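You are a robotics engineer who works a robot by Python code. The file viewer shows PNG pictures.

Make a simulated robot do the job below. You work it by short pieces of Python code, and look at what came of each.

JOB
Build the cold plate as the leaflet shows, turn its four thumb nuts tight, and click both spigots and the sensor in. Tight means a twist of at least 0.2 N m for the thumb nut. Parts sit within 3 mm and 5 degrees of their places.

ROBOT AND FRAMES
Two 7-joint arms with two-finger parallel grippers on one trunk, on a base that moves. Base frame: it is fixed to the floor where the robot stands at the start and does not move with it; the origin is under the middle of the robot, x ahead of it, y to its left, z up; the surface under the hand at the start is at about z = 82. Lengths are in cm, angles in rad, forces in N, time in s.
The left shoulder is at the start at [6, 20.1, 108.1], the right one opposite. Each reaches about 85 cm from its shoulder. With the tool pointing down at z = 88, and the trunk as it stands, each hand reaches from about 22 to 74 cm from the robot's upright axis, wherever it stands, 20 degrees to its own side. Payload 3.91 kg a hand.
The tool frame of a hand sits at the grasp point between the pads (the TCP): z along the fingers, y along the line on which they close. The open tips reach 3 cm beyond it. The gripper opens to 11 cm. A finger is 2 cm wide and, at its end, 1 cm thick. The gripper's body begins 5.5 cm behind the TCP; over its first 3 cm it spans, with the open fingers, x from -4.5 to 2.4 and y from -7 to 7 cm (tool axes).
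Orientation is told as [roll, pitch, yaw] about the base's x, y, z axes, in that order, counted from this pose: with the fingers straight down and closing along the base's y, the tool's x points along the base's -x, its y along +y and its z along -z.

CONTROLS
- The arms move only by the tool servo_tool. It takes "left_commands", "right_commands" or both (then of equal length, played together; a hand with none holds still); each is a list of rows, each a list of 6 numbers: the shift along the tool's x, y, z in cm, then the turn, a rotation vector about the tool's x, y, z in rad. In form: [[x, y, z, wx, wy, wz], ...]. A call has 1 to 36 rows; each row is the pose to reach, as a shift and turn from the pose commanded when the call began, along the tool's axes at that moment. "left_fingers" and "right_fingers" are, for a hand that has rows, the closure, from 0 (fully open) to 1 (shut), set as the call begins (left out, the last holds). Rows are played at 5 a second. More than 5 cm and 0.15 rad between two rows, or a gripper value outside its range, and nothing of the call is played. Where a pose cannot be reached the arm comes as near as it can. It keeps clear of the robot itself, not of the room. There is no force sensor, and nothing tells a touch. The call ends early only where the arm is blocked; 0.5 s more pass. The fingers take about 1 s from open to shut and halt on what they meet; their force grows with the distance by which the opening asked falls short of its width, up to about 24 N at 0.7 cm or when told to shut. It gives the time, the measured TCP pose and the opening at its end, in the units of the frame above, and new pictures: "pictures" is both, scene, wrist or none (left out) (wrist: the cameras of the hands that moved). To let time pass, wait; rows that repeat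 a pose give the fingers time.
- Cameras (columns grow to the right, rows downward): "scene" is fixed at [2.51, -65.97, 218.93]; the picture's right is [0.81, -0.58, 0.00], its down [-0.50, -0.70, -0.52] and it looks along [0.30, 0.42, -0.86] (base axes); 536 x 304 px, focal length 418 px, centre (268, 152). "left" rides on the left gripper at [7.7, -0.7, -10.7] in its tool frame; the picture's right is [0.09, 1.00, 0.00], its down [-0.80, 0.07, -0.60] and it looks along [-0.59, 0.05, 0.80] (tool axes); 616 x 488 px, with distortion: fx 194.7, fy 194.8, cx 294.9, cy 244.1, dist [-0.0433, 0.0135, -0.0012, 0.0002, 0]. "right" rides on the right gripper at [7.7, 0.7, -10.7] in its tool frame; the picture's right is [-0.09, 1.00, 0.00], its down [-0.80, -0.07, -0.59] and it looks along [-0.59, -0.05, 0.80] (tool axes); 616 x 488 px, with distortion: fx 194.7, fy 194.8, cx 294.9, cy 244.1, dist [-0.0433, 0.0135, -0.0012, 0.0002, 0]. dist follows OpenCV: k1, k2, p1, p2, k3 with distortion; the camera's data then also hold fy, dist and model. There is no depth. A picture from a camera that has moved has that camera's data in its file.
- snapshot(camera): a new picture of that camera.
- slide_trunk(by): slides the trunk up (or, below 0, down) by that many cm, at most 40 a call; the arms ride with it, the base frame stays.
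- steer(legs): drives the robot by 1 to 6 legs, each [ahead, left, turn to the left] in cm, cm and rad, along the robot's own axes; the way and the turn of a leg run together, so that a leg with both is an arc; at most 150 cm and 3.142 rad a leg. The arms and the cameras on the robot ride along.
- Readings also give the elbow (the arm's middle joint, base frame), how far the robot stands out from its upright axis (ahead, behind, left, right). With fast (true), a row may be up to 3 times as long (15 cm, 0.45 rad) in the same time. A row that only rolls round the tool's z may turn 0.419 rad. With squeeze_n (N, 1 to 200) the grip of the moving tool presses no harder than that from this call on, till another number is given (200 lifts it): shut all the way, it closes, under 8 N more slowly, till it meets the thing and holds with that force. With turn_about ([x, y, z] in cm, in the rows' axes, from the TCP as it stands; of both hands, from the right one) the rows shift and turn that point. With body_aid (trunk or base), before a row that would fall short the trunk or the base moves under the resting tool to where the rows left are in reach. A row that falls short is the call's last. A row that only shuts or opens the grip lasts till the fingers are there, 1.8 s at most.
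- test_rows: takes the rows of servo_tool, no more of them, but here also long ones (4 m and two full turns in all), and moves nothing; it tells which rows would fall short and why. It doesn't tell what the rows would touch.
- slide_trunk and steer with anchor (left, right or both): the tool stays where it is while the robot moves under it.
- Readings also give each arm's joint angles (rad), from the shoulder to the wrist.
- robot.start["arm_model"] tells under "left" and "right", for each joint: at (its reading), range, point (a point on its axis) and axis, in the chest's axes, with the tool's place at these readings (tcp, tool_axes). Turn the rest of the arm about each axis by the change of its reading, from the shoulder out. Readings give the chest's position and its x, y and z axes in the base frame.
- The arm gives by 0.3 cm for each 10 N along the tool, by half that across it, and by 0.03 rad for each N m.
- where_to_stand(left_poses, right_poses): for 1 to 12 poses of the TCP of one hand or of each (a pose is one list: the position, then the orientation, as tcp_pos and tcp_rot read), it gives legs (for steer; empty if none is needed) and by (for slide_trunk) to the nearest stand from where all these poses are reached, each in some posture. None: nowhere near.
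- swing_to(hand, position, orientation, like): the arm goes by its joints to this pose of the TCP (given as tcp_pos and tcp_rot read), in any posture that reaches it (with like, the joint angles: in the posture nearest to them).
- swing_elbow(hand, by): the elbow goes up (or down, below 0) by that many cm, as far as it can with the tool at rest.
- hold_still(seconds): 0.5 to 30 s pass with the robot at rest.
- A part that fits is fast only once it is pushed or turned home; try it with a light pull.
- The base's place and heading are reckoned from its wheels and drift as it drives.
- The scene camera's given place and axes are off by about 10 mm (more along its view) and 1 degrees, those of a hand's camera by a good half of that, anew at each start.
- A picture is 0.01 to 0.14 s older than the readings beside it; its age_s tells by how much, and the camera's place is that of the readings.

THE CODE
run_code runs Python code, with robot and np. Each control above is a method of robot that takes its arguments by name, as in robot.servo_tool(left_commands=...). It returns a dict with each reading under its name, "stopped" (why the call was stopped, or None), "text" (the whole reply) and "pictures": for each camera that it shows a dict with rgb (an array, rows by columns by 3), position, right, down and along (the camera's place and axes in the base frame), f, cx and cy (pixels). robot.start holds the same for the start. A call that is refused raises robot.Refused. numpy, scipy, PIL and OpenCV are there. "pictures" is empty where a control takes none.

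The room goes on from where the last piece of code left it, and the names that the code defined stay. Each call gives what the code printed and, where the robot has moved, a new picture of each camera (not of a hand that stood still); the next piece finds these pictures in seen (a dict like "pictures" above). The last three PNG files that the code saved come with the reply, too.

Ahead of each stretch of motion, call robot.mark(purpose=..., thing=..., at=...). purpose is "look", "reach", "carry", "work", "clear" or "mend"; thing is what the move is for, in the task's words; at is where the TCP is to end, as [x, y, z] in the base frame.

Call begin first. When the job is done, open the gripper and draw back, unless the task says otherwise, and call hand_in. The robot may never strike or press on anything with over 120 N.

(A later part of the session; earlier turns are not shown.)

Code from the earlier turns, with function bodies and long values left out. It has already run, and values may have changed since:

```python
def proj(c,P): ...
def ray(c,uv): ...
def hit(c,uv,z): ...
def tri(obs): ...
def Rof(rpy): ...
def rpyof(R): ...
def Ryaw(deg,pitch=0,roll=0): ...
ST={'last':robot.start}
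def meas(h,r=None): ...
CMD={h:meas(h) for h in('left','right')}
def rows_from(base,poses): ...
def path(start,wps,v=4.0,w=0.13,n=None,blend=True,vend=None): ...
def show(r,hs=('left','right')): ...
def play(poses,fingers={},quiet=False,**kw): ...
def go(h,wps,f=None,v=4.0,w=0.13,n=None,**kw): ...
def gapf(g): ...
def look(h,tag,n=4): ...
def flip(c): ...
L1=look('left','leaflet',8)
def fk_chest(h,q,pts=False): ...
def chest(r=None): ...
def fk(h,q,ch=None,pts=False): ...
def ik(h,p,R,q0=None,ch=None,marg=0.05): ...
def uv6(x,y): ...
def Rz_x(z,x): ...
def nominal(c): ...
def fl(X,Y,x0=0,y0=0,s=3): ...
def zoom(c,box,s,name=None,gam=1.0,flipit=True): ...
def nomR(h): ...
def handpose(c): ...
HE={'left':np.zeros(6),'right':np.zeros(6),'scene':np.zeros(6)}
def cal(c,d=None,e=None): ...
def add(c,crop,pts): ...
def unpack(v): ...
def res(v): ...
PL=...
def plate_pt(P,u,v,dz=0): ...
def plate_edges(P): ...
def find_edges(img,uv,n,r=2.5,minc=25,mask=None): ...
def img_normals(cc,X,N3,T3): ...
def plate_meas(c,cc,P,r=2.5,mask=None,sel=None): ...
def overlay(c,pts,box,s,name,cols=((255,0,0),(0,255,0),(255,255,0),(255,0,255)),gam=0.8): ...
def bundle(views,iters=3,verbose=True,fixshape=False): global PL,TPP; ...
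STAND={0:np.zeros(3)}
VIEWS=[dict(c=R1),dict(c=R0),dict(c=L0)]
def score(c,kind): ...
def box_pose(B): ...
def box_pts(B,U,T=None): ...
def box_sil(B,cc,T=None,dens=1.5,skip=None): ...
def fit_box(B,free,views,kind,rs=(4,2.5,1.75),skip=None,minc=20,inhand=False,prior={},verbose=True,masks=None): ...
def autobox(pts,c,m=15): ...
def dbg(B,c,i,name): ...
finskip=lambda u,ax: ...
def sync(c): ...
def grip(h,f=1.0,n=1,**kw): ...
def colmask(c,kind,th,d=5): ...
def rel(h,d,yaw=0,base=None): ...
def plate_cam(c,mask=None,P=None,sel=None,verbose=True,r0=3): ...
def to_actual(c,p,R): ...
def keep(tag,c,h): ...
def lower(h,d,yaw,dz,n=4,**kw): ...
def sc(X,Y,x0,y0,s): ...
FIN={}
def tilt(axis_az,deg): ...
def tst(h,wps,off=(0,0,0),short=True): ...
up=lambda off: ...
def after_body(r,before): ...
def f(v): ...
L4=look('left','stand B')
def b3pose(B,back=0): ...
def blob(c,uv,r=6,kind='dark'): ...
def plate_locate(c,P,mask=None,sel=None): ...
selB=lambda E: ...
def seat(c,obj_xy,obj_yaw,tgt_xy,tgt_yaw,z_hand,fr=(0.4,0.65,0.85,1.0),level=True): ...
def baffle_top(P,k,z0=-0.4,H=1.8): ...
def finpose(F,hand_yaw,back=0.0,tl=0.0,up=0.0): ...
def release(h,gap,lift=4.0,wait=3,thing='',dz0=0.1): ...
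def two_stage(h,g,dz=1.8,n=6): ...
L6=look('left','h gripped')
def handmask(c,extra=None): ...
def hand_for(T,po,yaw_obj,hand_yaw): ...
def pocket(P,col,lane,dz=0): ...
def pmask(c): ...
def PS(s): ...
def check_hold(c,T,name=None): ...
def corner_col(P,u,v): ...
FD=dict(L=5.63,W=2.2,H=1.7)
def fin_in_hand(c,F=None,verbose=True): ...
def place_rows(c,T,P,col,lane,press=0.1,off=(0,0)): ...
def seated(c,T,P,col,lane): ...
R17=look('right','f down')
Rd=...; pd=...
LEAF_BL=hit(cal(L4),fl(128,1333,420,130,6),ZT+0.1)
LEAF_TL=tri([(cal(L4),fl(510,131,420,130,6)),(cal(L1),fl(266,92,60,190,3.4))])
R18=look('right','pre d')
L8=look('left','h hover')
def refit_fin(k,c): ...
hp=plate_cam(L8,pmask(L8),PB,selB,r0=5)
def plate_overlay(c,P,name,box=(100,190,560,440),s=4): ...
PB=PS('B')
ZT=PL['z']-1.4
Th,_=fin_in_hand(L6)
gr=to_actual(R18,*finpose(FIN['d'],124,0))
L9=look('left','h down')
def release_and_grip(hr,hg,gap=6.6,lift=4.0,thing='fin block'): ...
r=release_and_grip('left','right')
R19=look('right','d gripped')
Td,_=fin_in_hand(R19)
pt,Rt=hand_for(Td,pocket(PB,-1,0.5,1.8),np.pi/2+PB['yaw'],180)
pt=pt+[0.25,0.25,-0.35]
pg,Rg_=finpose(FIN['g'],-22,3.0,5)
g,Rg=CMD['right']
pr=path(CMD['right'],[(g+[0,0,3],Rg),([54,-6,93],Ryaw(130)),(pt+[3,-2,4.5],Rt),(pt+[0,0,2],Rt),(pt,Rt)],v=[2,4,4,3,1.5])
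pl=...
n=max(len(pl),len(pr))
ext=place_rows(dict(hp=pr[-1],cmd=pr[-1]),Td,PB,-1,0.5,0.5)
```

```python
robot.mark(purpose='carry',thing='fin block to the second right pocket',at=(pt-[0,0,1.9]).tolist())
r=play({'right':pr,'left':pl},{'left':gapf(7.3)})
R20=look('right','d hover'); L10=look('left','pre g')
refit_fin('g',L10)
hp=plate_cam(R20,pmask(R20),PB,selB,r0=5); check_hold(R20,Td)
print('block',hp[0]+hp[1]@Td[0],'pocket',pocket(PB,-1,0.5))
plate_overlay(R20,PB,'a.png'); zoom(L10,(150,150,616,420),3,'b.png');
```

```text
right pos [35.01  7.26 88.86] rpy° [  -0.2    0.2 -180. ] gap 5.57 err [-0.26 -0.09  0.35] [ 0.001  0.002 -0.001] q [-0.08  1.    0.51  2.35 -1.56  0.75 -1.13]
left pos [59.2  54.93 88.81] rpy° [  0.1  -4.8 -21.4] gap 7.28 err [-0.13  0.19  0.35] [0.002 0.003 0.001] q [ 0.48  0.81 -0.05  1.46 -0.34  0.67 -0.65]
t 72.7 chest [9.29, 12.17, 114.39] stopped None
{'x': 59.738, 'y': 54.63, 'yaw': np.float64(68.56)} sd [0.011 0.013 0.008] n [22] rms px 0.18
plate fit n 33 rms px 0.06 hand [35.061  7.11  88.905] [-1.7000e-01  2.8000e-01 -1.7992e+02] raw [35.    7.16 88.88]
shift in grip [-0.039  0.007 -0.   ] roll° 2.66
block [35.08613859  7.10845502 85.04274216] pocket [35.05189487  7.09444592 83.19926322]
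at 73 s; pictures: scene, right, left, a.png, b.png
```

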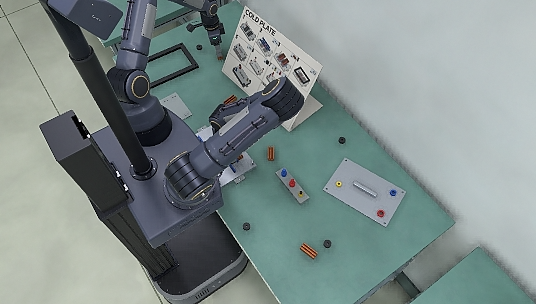

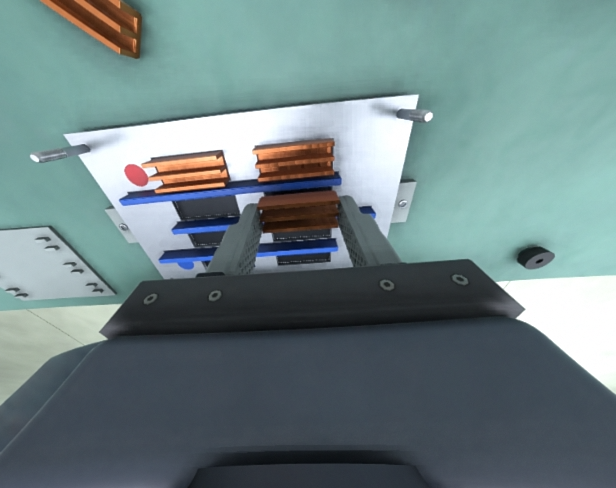

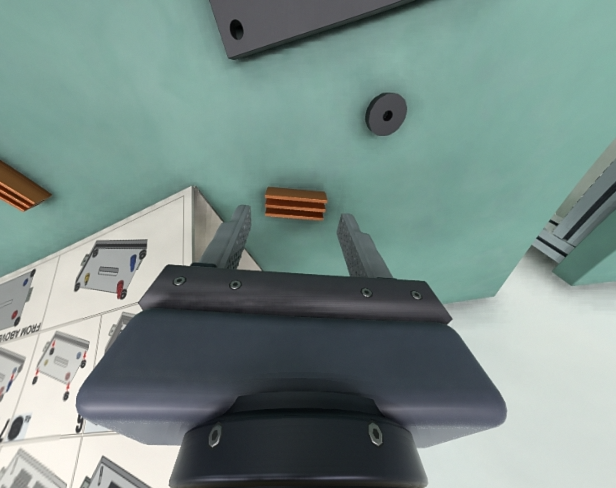

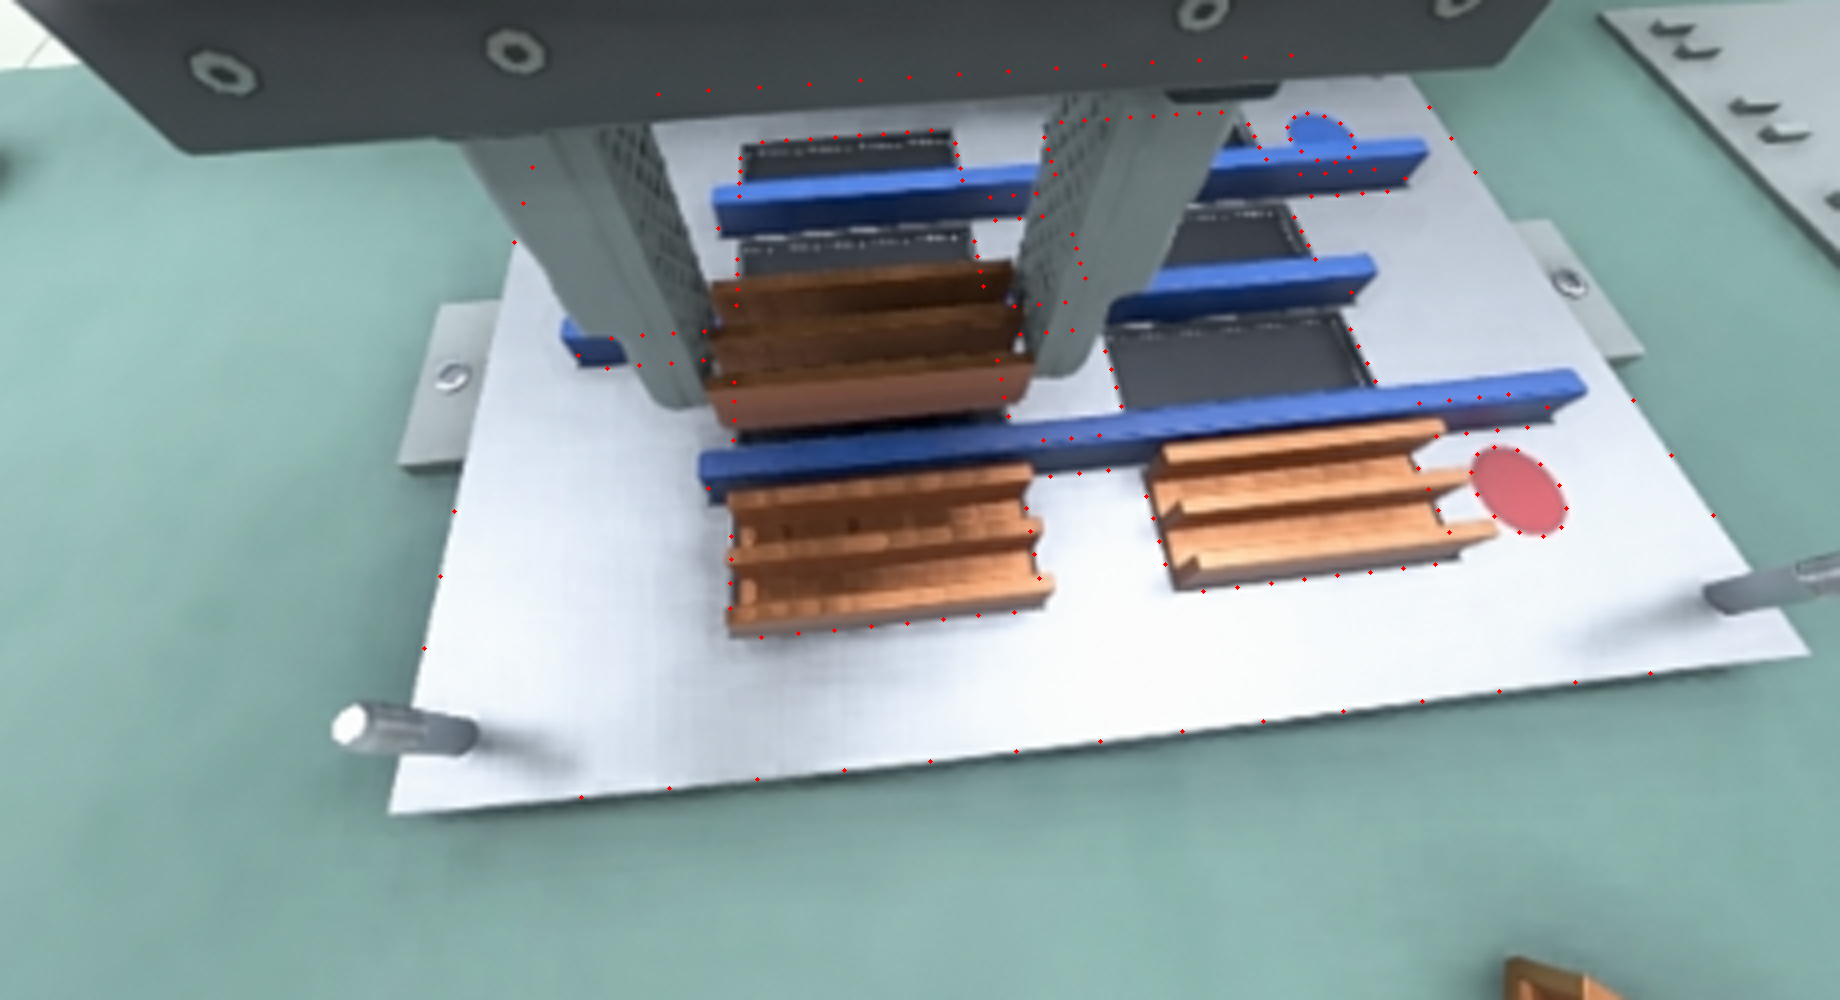

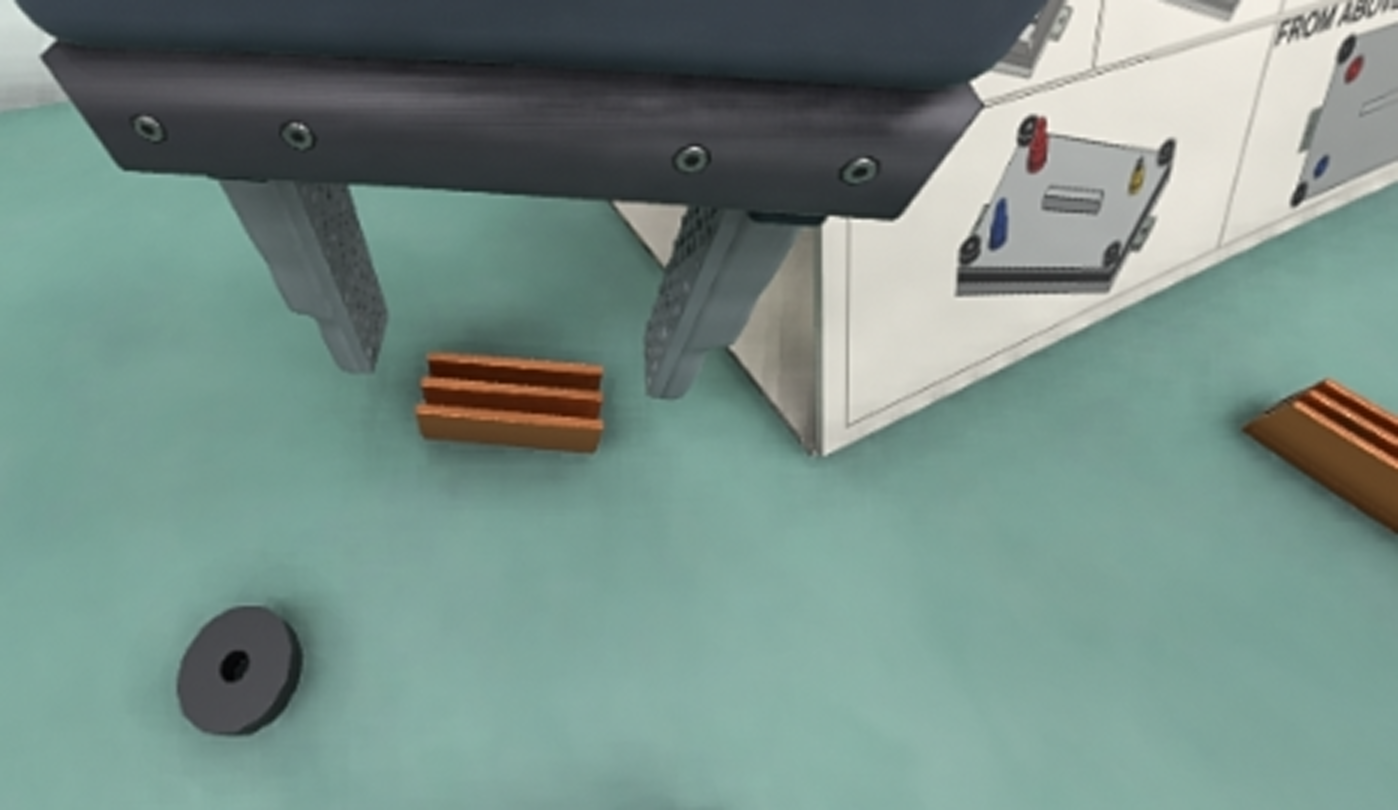

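```python
gl=to_actual(L10,*finpose(FIN['g'],-22,0,5))
r=play({'right':place_rows(R20,Td,PB,-1,0.5),'left':two_stage('left',gl)},{'left':gapf(6.8)})
R21=look('right','d down'); d=seated(R21,Td,PB,-1,0.5)
zoom(R21,(220,220,520,380),6,'a.png',0.8);
```

```text
block [35.086  7.108 85.043] target [35.052  7.094 82.699]
right pos [34.8   7.03 86.64] rpy° [-1.000e-01  2.000e-01 -1.797e+02] gap 5.57 err [-0.43 -0.31  0.47] [-0.001  0.003  0.002] q [-0.08  1.08  0.46  2.34 -1.67  0.74 -1.05]
left pos [59.59 54.77 85.7 ] rpy° [ -0.1  -5.1 -21.3] gap 6.78 err [-0.1   0.08  0.24] [0.    0.001 0.002] q [ 0.5   0.89 -0.04  1.42 -0.34  0.62 -0.66]
t 74.2 chest [9.27, 12.18, 114.41] stopped None
plate fit n 30 rms px 0.05 hand [34.955  7.093 86.682] [-7.000e-02  1.000e-01 -1.798e+02] raw [34.96  7.1  86.68]
block minus seat [-0.085 -0.01   0.021]
at 74 s; pictures: scene, right, left, a.png
```

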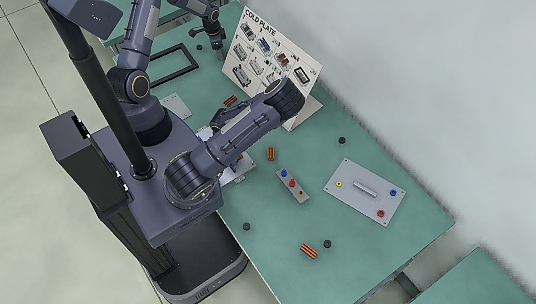

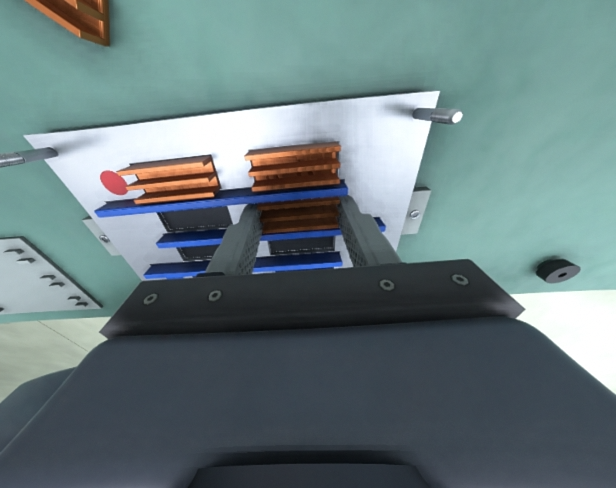

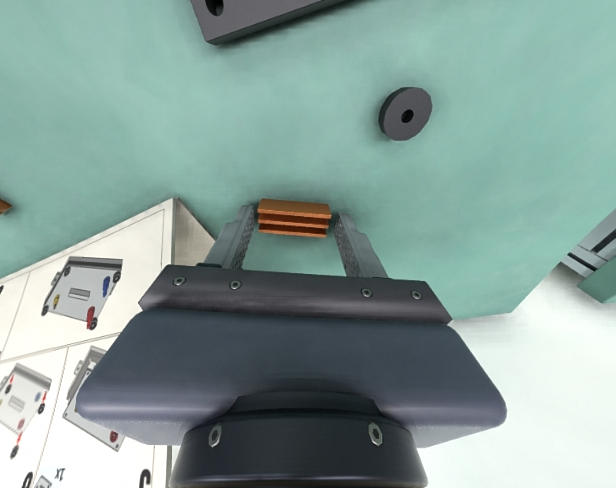

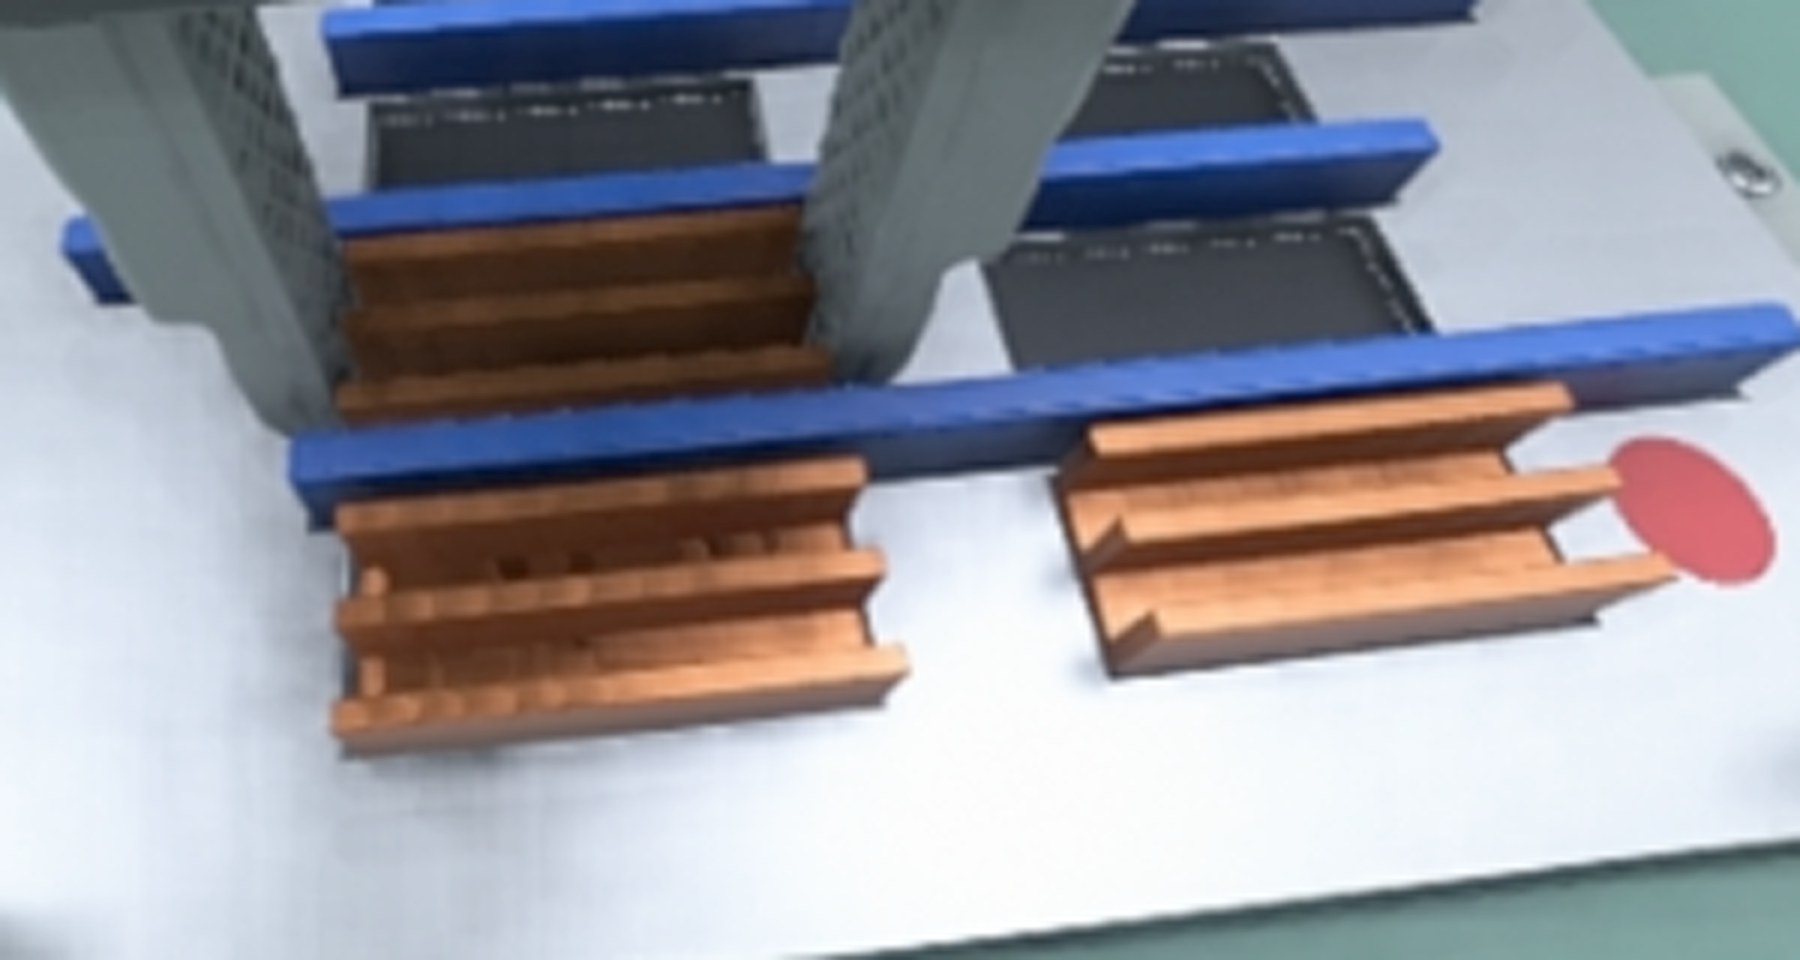

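```python
r=release_and_grip('right','left')
assert 5.4<r['left_finger_gap']<5.7
L11=look('left','g gripped'); Tg,_=fin_in_hand(L11)
FIN['c']=dict(FIN['c'],x=FIN['c']['x']+0.1)
pc,Rc=finpose(FIN['c'],144,3.0)
robot.mark(purpose='reach',thing='fin block',at=pc.tolist())
gl,Rl=CMD['left']
pr=path(CMD['right'],[([38,6,92.5],Ryaw(175)),(pc+[-2,0.5,3],Rc),(pc+[0.35,0.25,-0.2],Rc)],v=[3,4,2.5])
pl=path(CMD['left'],[(gl+[-0.6,0.3,3],Rl),([54,56,94],Rl),([50,52,99.5],tilt(-10,5)@Ryaw(-10))],v=[1.5,3,3],n=len(pr))
r=play({'right':pr,'left':pl},{'right':gapf(7.3)})
R22=look('right','pre c'); refit_fin('c',R22); dbg(FIN['c'],R22,0,'a.png')
gr=to_actual(R22,*finpose(FIN['c'],144,0)); print(gr[0]-CMD['right'][0])
```

```text
right pos [34.69  7.09 90.5 ] rpy° [   0.     0.2 -179.9] gap 6.58 err [-0.54 -0.25  0.33] [-0.002  0.003 -0.   ] q [-0.08  0.94  0.55  2.36 -1.46  0.75 -1.19]
left pos [59.58 54.78 85.66] rpy° [ -0.1  -5.1 -21.4] gap 5.56 err [-0.11  0.09  0.2 ] [0.    0.001 0.001] q [ 0.5   0.89 -0.04  1.42 -0.34  0.63 -0.66]
t 76.4 chest [9.28, 12.16, 114.39] stopped None
in hand [0.23  0.057 3.775] z fit 0.01
right pos [4.908e+01 5.000e-02 8.878e+01] rpy° [  0.3  -0.4 143.6] gap 7.28 err [-0.34 -0.23  0.28] [-0.001  0.009 -0.001] q [ 0.19  0.91  0.45  2.   -1.2   0.76 -1.31]
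left pos [49.82 52.03 99.77] rpy° [-0.1 -5.  -9.9] gap 5.56 err [-0.18  0.03  0.27] [-0.002  0.001  0.002] q [ 0.39  0.37 -0.1   1.86 -0.34  0.71 -0.44]
t 78.7 chest [9.29, 11.94, 114.16] stopped None
{'x': 48.842, 'y': 0.144, 'yaw': np.float64(54.43)} sd [0.01  0.011 0.007] n [22] rms px 0.20
[-0.21352645  0.20867114 -3.20455366]
at 79 s; pictures: scene, right, left, a.png
```

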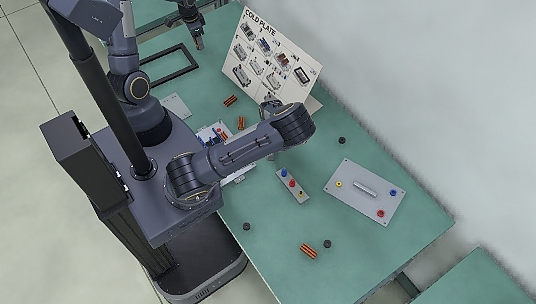

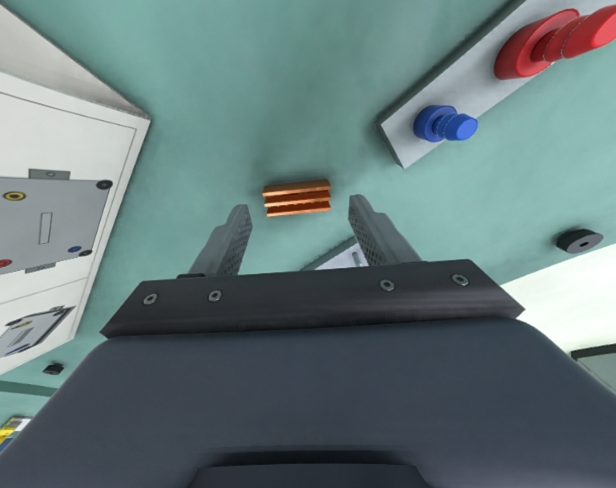

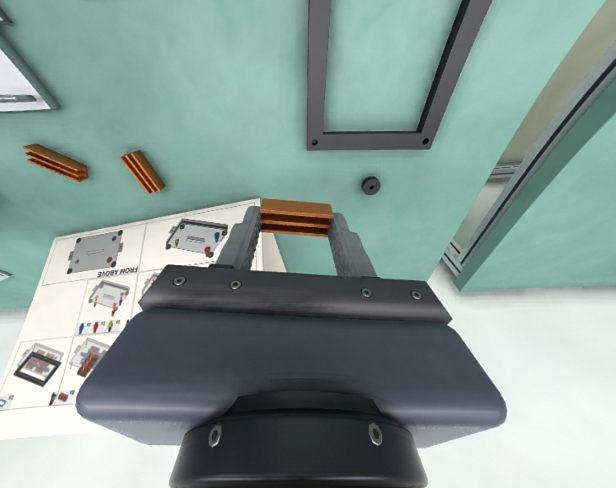

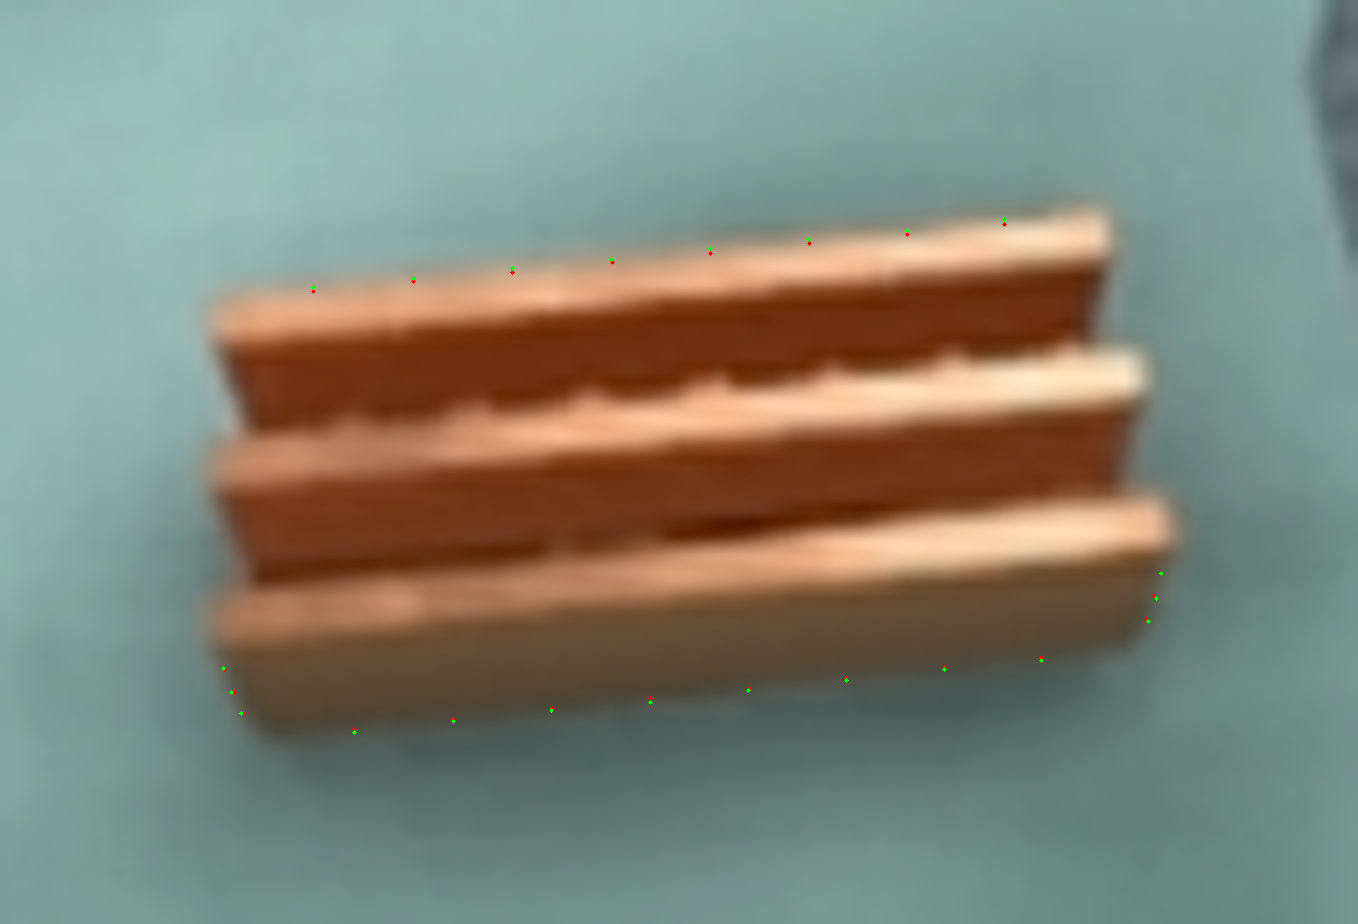

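```python
r=play({'right':two_stage('right',gr)},{'right':gapf(6.8)},quiet=True)
r=grip('right'); assert 5.4<r['right_finger_gap']<5.7
R23=look('right','c gripped'); Tc,_=fin_in_hand(R23)
robot.mark(purpose='carry',thing='fin blocks to the plate',at=[35.0,15.3,86.7])
g,Rg=CMD['right']
go('right',[(g+[0,0,3],Rg),([49,1,99.5],Ryaw(155))],v=[2,4])
b=ST['last']; r=robot.steer(legs=[[-9.3,-9,0]]); after_body(r,b)
print(r['robot x, y, heading'])
b=ST['last']; r=robot.slide_trunk(by=-6.2); after_body(r,b)
R24=look('right','stand C'); L12=look('left','stand C')
PC=plate_locate(R24,PB,pmask(R24),selB)
R24['e']=np.zeros(6); plate_overlay(R24,PC,'a.png',(200,170,616,420))
```

```text
right pos [48.81  0.16 85.62] rpy° [-3.000e-01  1.000e-01  1.442e+02] gap 5.58 err [-0.4  -0.33  0.32] [ 0.003  0.004 -0.004] q [ 0.18  0.99  0.4   2.   -1.32  0.7  -1.23]
t 81.5 chest [9.32, 12.04, 114.17] stopped None
in hand [0.044 0.004 3.718] z fit -0.01
right pos [48.75  0.73 99.84] rpy° [  0.   -0.2 154.9] gap 5.58 err [-0.25 -0.27  0.34] [ 0.002  0.004 -0.002] q [ 0.24  0.66  0.69  2.   -0.91  0.99 -1.67]
t 83.1 chest [9.3, 12.04, 114.17] stopped None
left pos [40.48 43.29 99.73] rpy° [ 0.  -5.  -9.9] gap 5.56 err [-0.3   0.1   0.29] [0.    0.    0.002] q [ 0.39  0.36 -0.1   1.86 -0.34  0.71 -0.44]
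right pos [39.31 -8.04 99.8 ] rpy° [-1.000e-01 -2.000e-01  1.548e+02] gap 5.58 err [-0.51 -0.23  0.36] [ 0.004  0.003 -0.005] q [ 0.24  0.66  0.68  2.   -0.91  0.99 -1.66]
t 84.8 chest [0.11, 3.2, 114.11] stopped None
[-0.45, 3.23, -0.001]
left pos [40.5  43.31 93.67] rpy° [ 0.  -5.  -9.9] gap 5.56 err [-0.12  0.11  0.44] [0.    0.    0.002] q [ 0.39  0.36 -0.1   1.86 -0.33  0.71 -0.44]
right pos [39.3  -8.16 93.72] rpy° [  0.   -0.2 154.9] gap 5.58 err [-0.37 -0.36  0.49] [ 0.002  0.004 -0.003] q [ 0.24  0.66  0.68  2.   -0.91  0.99 -1.67]
t 86.1 chest [-0.04, 3.2, 107.9] stopped None
plate [3.33493e+01 1.14440e+01 2.80000e-03] n 16 rms 0.03
at 86 s; pictures: scene, right, left, a.png
```

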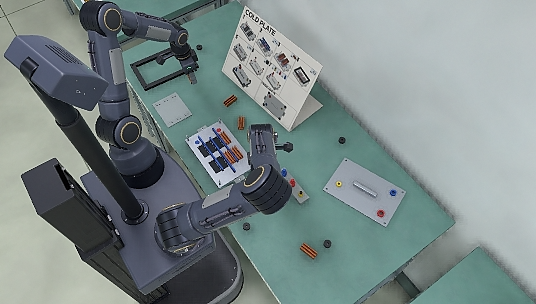

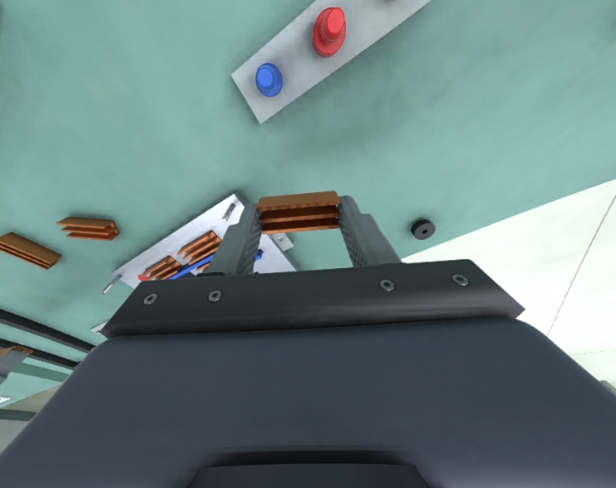

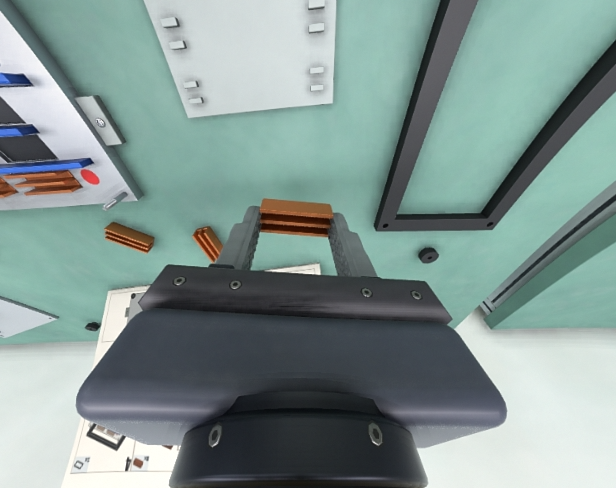

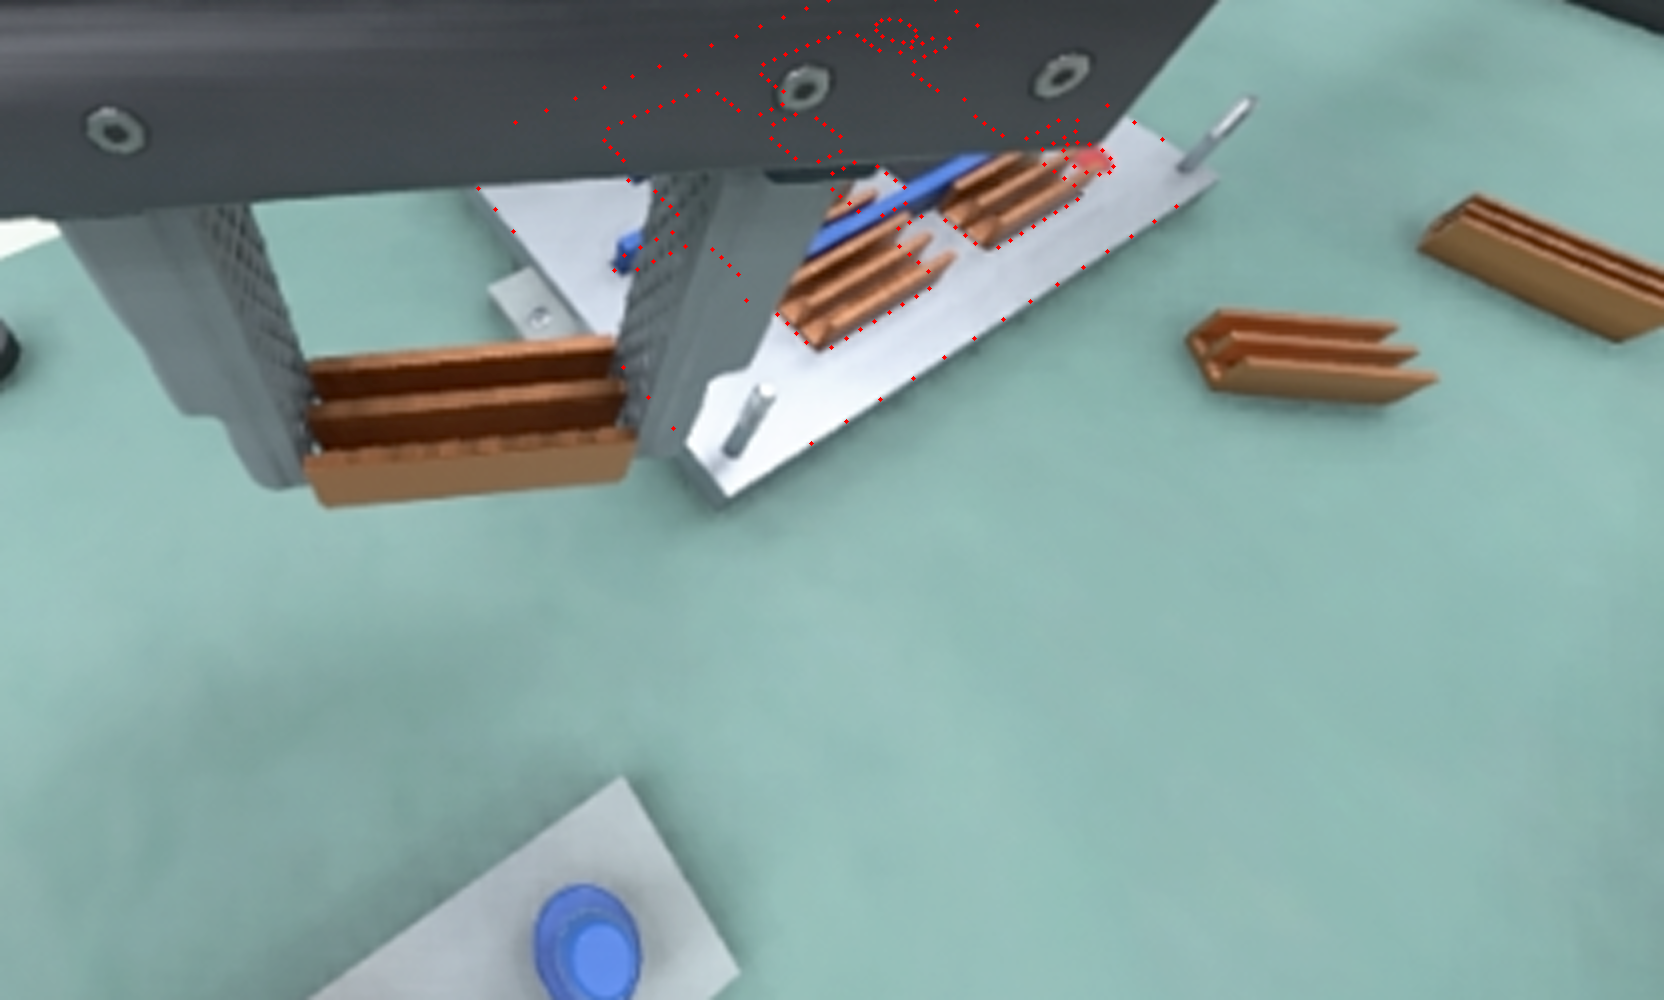

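```python
PC2=plate_locate(L12,PC,pmask(L12),selB)
PC=dict(PC,x=(PC['x']+PC2['x'])/2,y=(PC['y']+PC2['y'])/2,yaw=(PC['yaw']+PC2['yaw'])/2)
COFF={'right':np.array([0.25,0.25,-0.4]),'left':np.array([0.05,-0.1,-0.35])}
def hover_path(h,T,P,col,lane,yaw,via,vv,start=None):
    pt,Rt=hand_for(T,pocket(P,col,lane,1.85),np.pi/2+P['yaw'],yaw); pt=pt+COFF[h]
    s=start or CMD[h]; last=np.array(via[-1][0],float) if via else s[0]; d=(last-pt)*[1,1,0]; d*=min(1,4/np.linalg.norm(d))
    return path(s,list(via)+[(pt+d+[0,0,4.3],Rt),(pt+[0,0,2],Rt),(pt,Rt)],v=list(vv)+[4.5,3,1.5]),pt
pr,pt=hover_path('right',Tc,PC,-1,-0.5,180,[],[])
robot.mark(purpose='carry',thing='fin block to the third right pocket',at=(pt-[0,0,1.9]).tolist())
print(robot.test_rows(right_commands=rows_from(CMD['right'],pr))['text'])
r=play({'right':pr})
R25=look('right','c hover')
PC=plate_locate(R25,PC,pmask(R25),selB)
hp=plate_cam(R25,pmask(R25),PC,selB,r0=4); check_hold(R25,Tc)
print('block',hp[0]+hp[1]@Tc[0],'pocket',pocket(PC,-1,-0.5))
plate_overlay(R25,PC,'a.png')
```

```text
plate [3.34095e+01 1.14356e+01 2.40000e-03] n 24 rms 0.11
every row is in reach
right pos [31.69  7.35 88.88] rpy° [-4.0e-01  1.0e-01  1.8e+02] gap 5.58 err [-0.3  -0.22  0.51] [ 0.003  0.001 -0.003] q [-0.2   0.98  0.67  2.   -1.1   0.94 -1.49]
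t 88.3 chest [-0.03, 3.25, 107.91] stopped None
plate [3.34398e+01 1.12549e+01 2.10000e-03] n 55 rms 0.10
plate fit n 55 rms px 0.06 hand [31.829  7.344 88.86 ] [-4.0000e-01  6.0000e-02  1.7988e+02] raw [31.83  7.34 88.87]
shift in grip [-0.071  0.016 -0.   ] roll° 4.09
block [31.87653106  7.36572608 85.14227494] pocket [31.84601843  7.1458436  83.19926322]
at 88 s; pictures: scene, right, a.png
```

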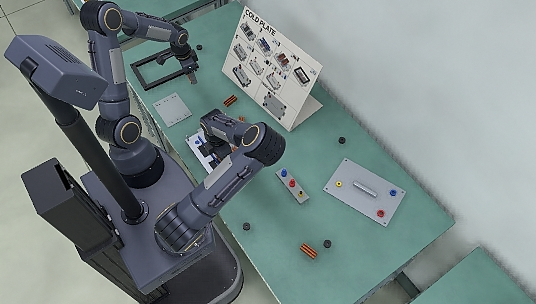

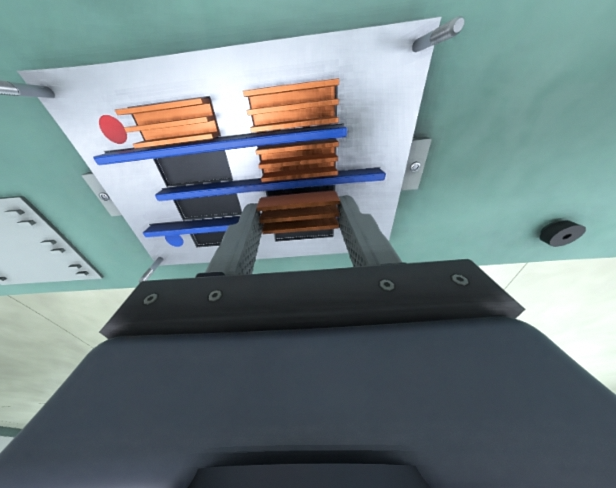

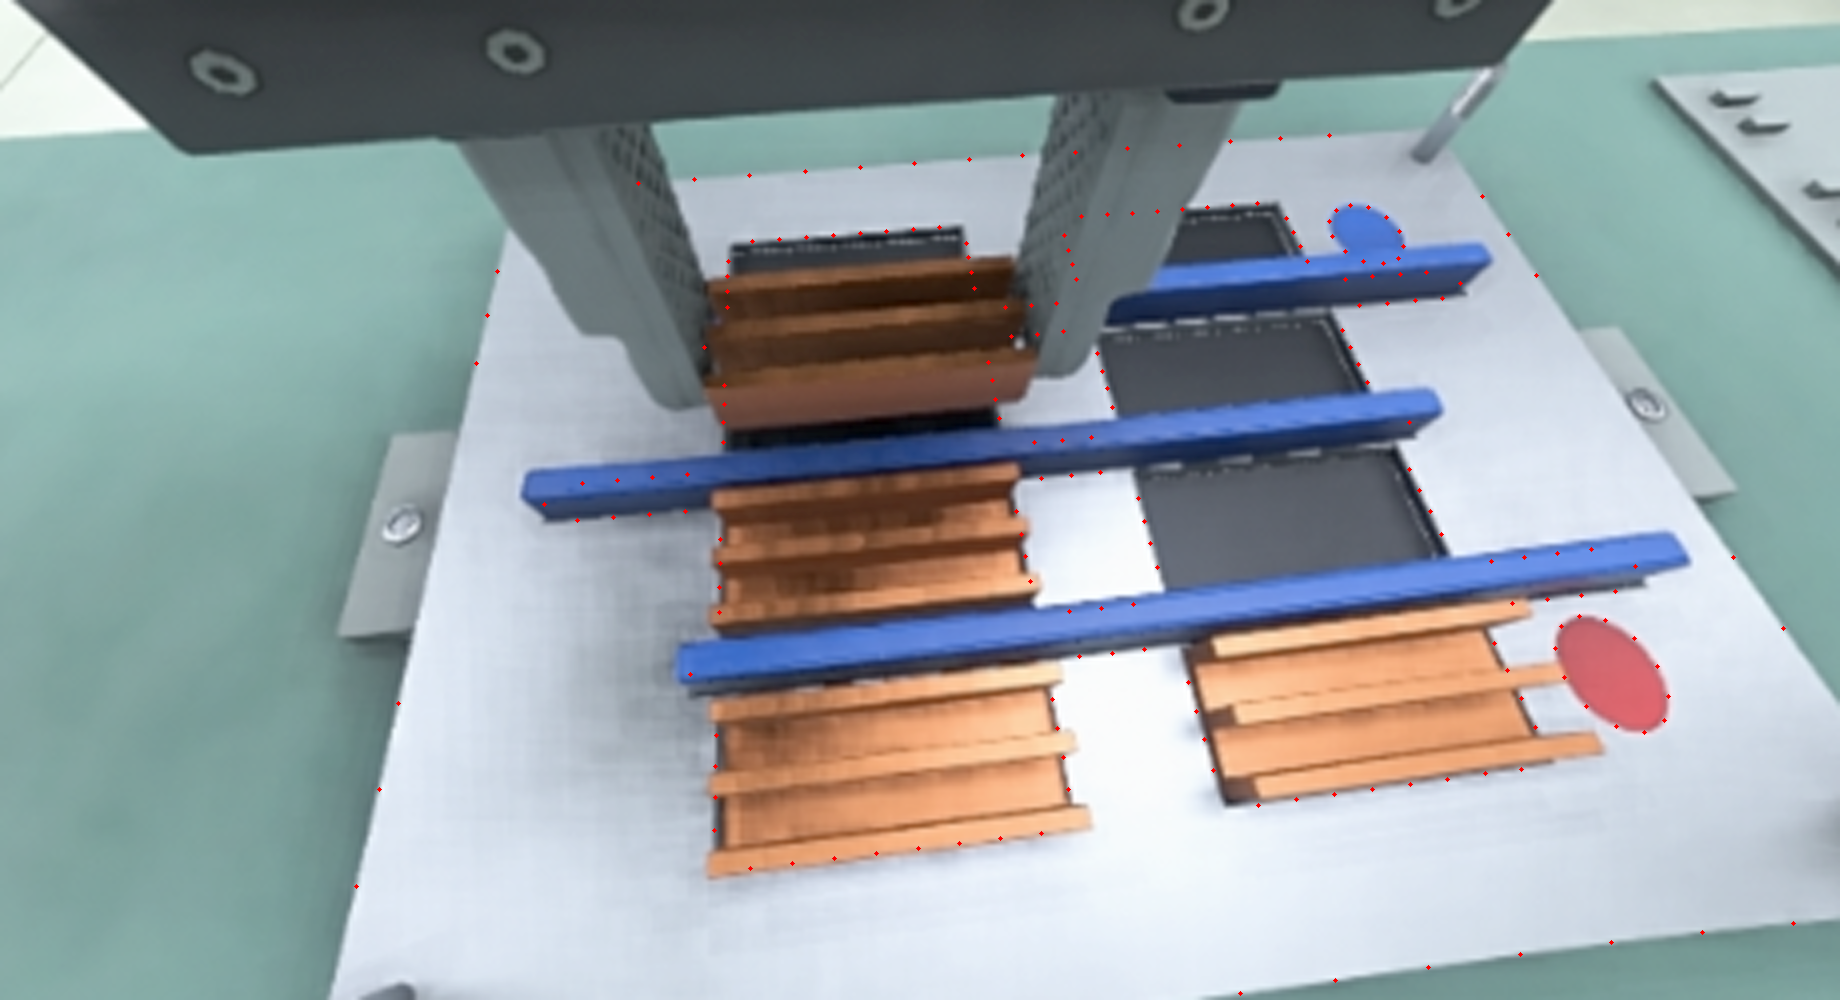

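```python
r=play({'right':place_rows(R25,Tc,PC,-1,-0.5)})
R26=look('right','c down'); d=seated(R26,Tc,PC,-1,-0.5)
zoom(R26,(220,220,520,380),6,'a.png',0.8)
assert d[2]<0.17
release('right',6.6,thing='fin block')
FIN['e']=dict(FIN['e'],x=FIN['e']['x']+0.1,y=FIN['e']['y']+0.1)
pe,Re=finpose(FIN['e'],180,3.0)
pr=path(CMD['right'],[([32,2,93.5],Ryaw(180)),(pe+[-1,5,4],Re),(pe+COFF['right'],Re)],v=[4,4.8,3])
pl,pt=hover_path('left',Tg,PC,1,0.5,0,[],[])
pl=[CMD['left']]*2+pl; n=max(len(pl),len(pr))
t=robot.test_rows(right_commands=rows_from(CMD['right'],pr+[pr[-1]]*(n-len(pr))),left_commands=rows_from(CMD['left'],pl+[pl[-1]]*(n-len(pl))))['text']; print(t,np.degrees(rpyof(Re)))
assert t.startswith('every')
robot.mark(purpose='carry',thing='fin block to the second left pocket',at=(pt-[0,0,1.9]).tolist())
r=play({'right':pr,'left':pl},{'right':gapf(7.3)})
R27=look('right','pre e'); L13=look('left','g hover')
refit_fin('e',R27); dbg(FIN['e'],R27,0,'c.png')
hp=plate_cam(L13,pmask(L13),PC,selB,r0=5); check_hold(L13,Tg)
print('block',hp[0]+hp[1]@Tg[0],'pocket',pocket(PC,1,0.5))
plate_overlay(L13,PC,'b.png')
```

```text
block [31.877  7.366 85.142] target [31.846  7.146 82.699]
right pos [31.59  7.1  86.54] rpy° [  -0.3    0.  -179.6] gap 5.58 err [-0.37 -0.26  0.62] [ 0.005  0.002 -0.   ] q [-0.2   1.03  0.62  2.   -1.16  0.9  -1.46]
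t 89.7 chest [-0.04, 3.25, 107.92] stopped None
plate fit n 48 rms px 0.09 hand [31.799  7.099 86.556] [  -0.31    0.   -179.63] raw [31.69  7.2  86.61]
block minus seat [-0.003 -0.03   0.039]
every row is in reach [   0.            0.         -163.36126935]
right pos [ 37.34 -37.58  88.62] rpy° [-2.000e-01 -1.000e-01 -1.635e+02] gap 7.28 err [-0.35 -0.29  0.32] [ 0.003  0.003 -0.003] q [ 1.47  1.07  1.45  1.91 -1.45  1.44 -3.01]
left pos [34.97 15.3  88.89] rpy° [ 0.1 -5.   0.1] gap 5.56 err [0.   0.08 0.41] [0.005 0.004 0.   ] q [-0.47  0.6  -0.21  2.24 -0.66  0.4   0.9 ]
t 95.9 chest [0.0, 3.04, 108.03] stopped None
{'x': 37.492, 'y': -37.597, 'yaw': np.float64(106.24)} sd [0.008 0.012 0.006] n [22] rms px 0.14
plate fit n 74 rms px 0.10 hand [34.919 15.157 88.801] [-0.07 -5.12  0.02] raw [34.8  15.22 88.8 ]
shift in grip [-0.006 -0.003  0.001] roll° 0.81
block [35.02668261 15.20955179 85.02049464] pocket [35.03348314 15.36403864 83.19926322]
at 96 s; pictures: scene, right, left, a.png, c.png, b.png
```

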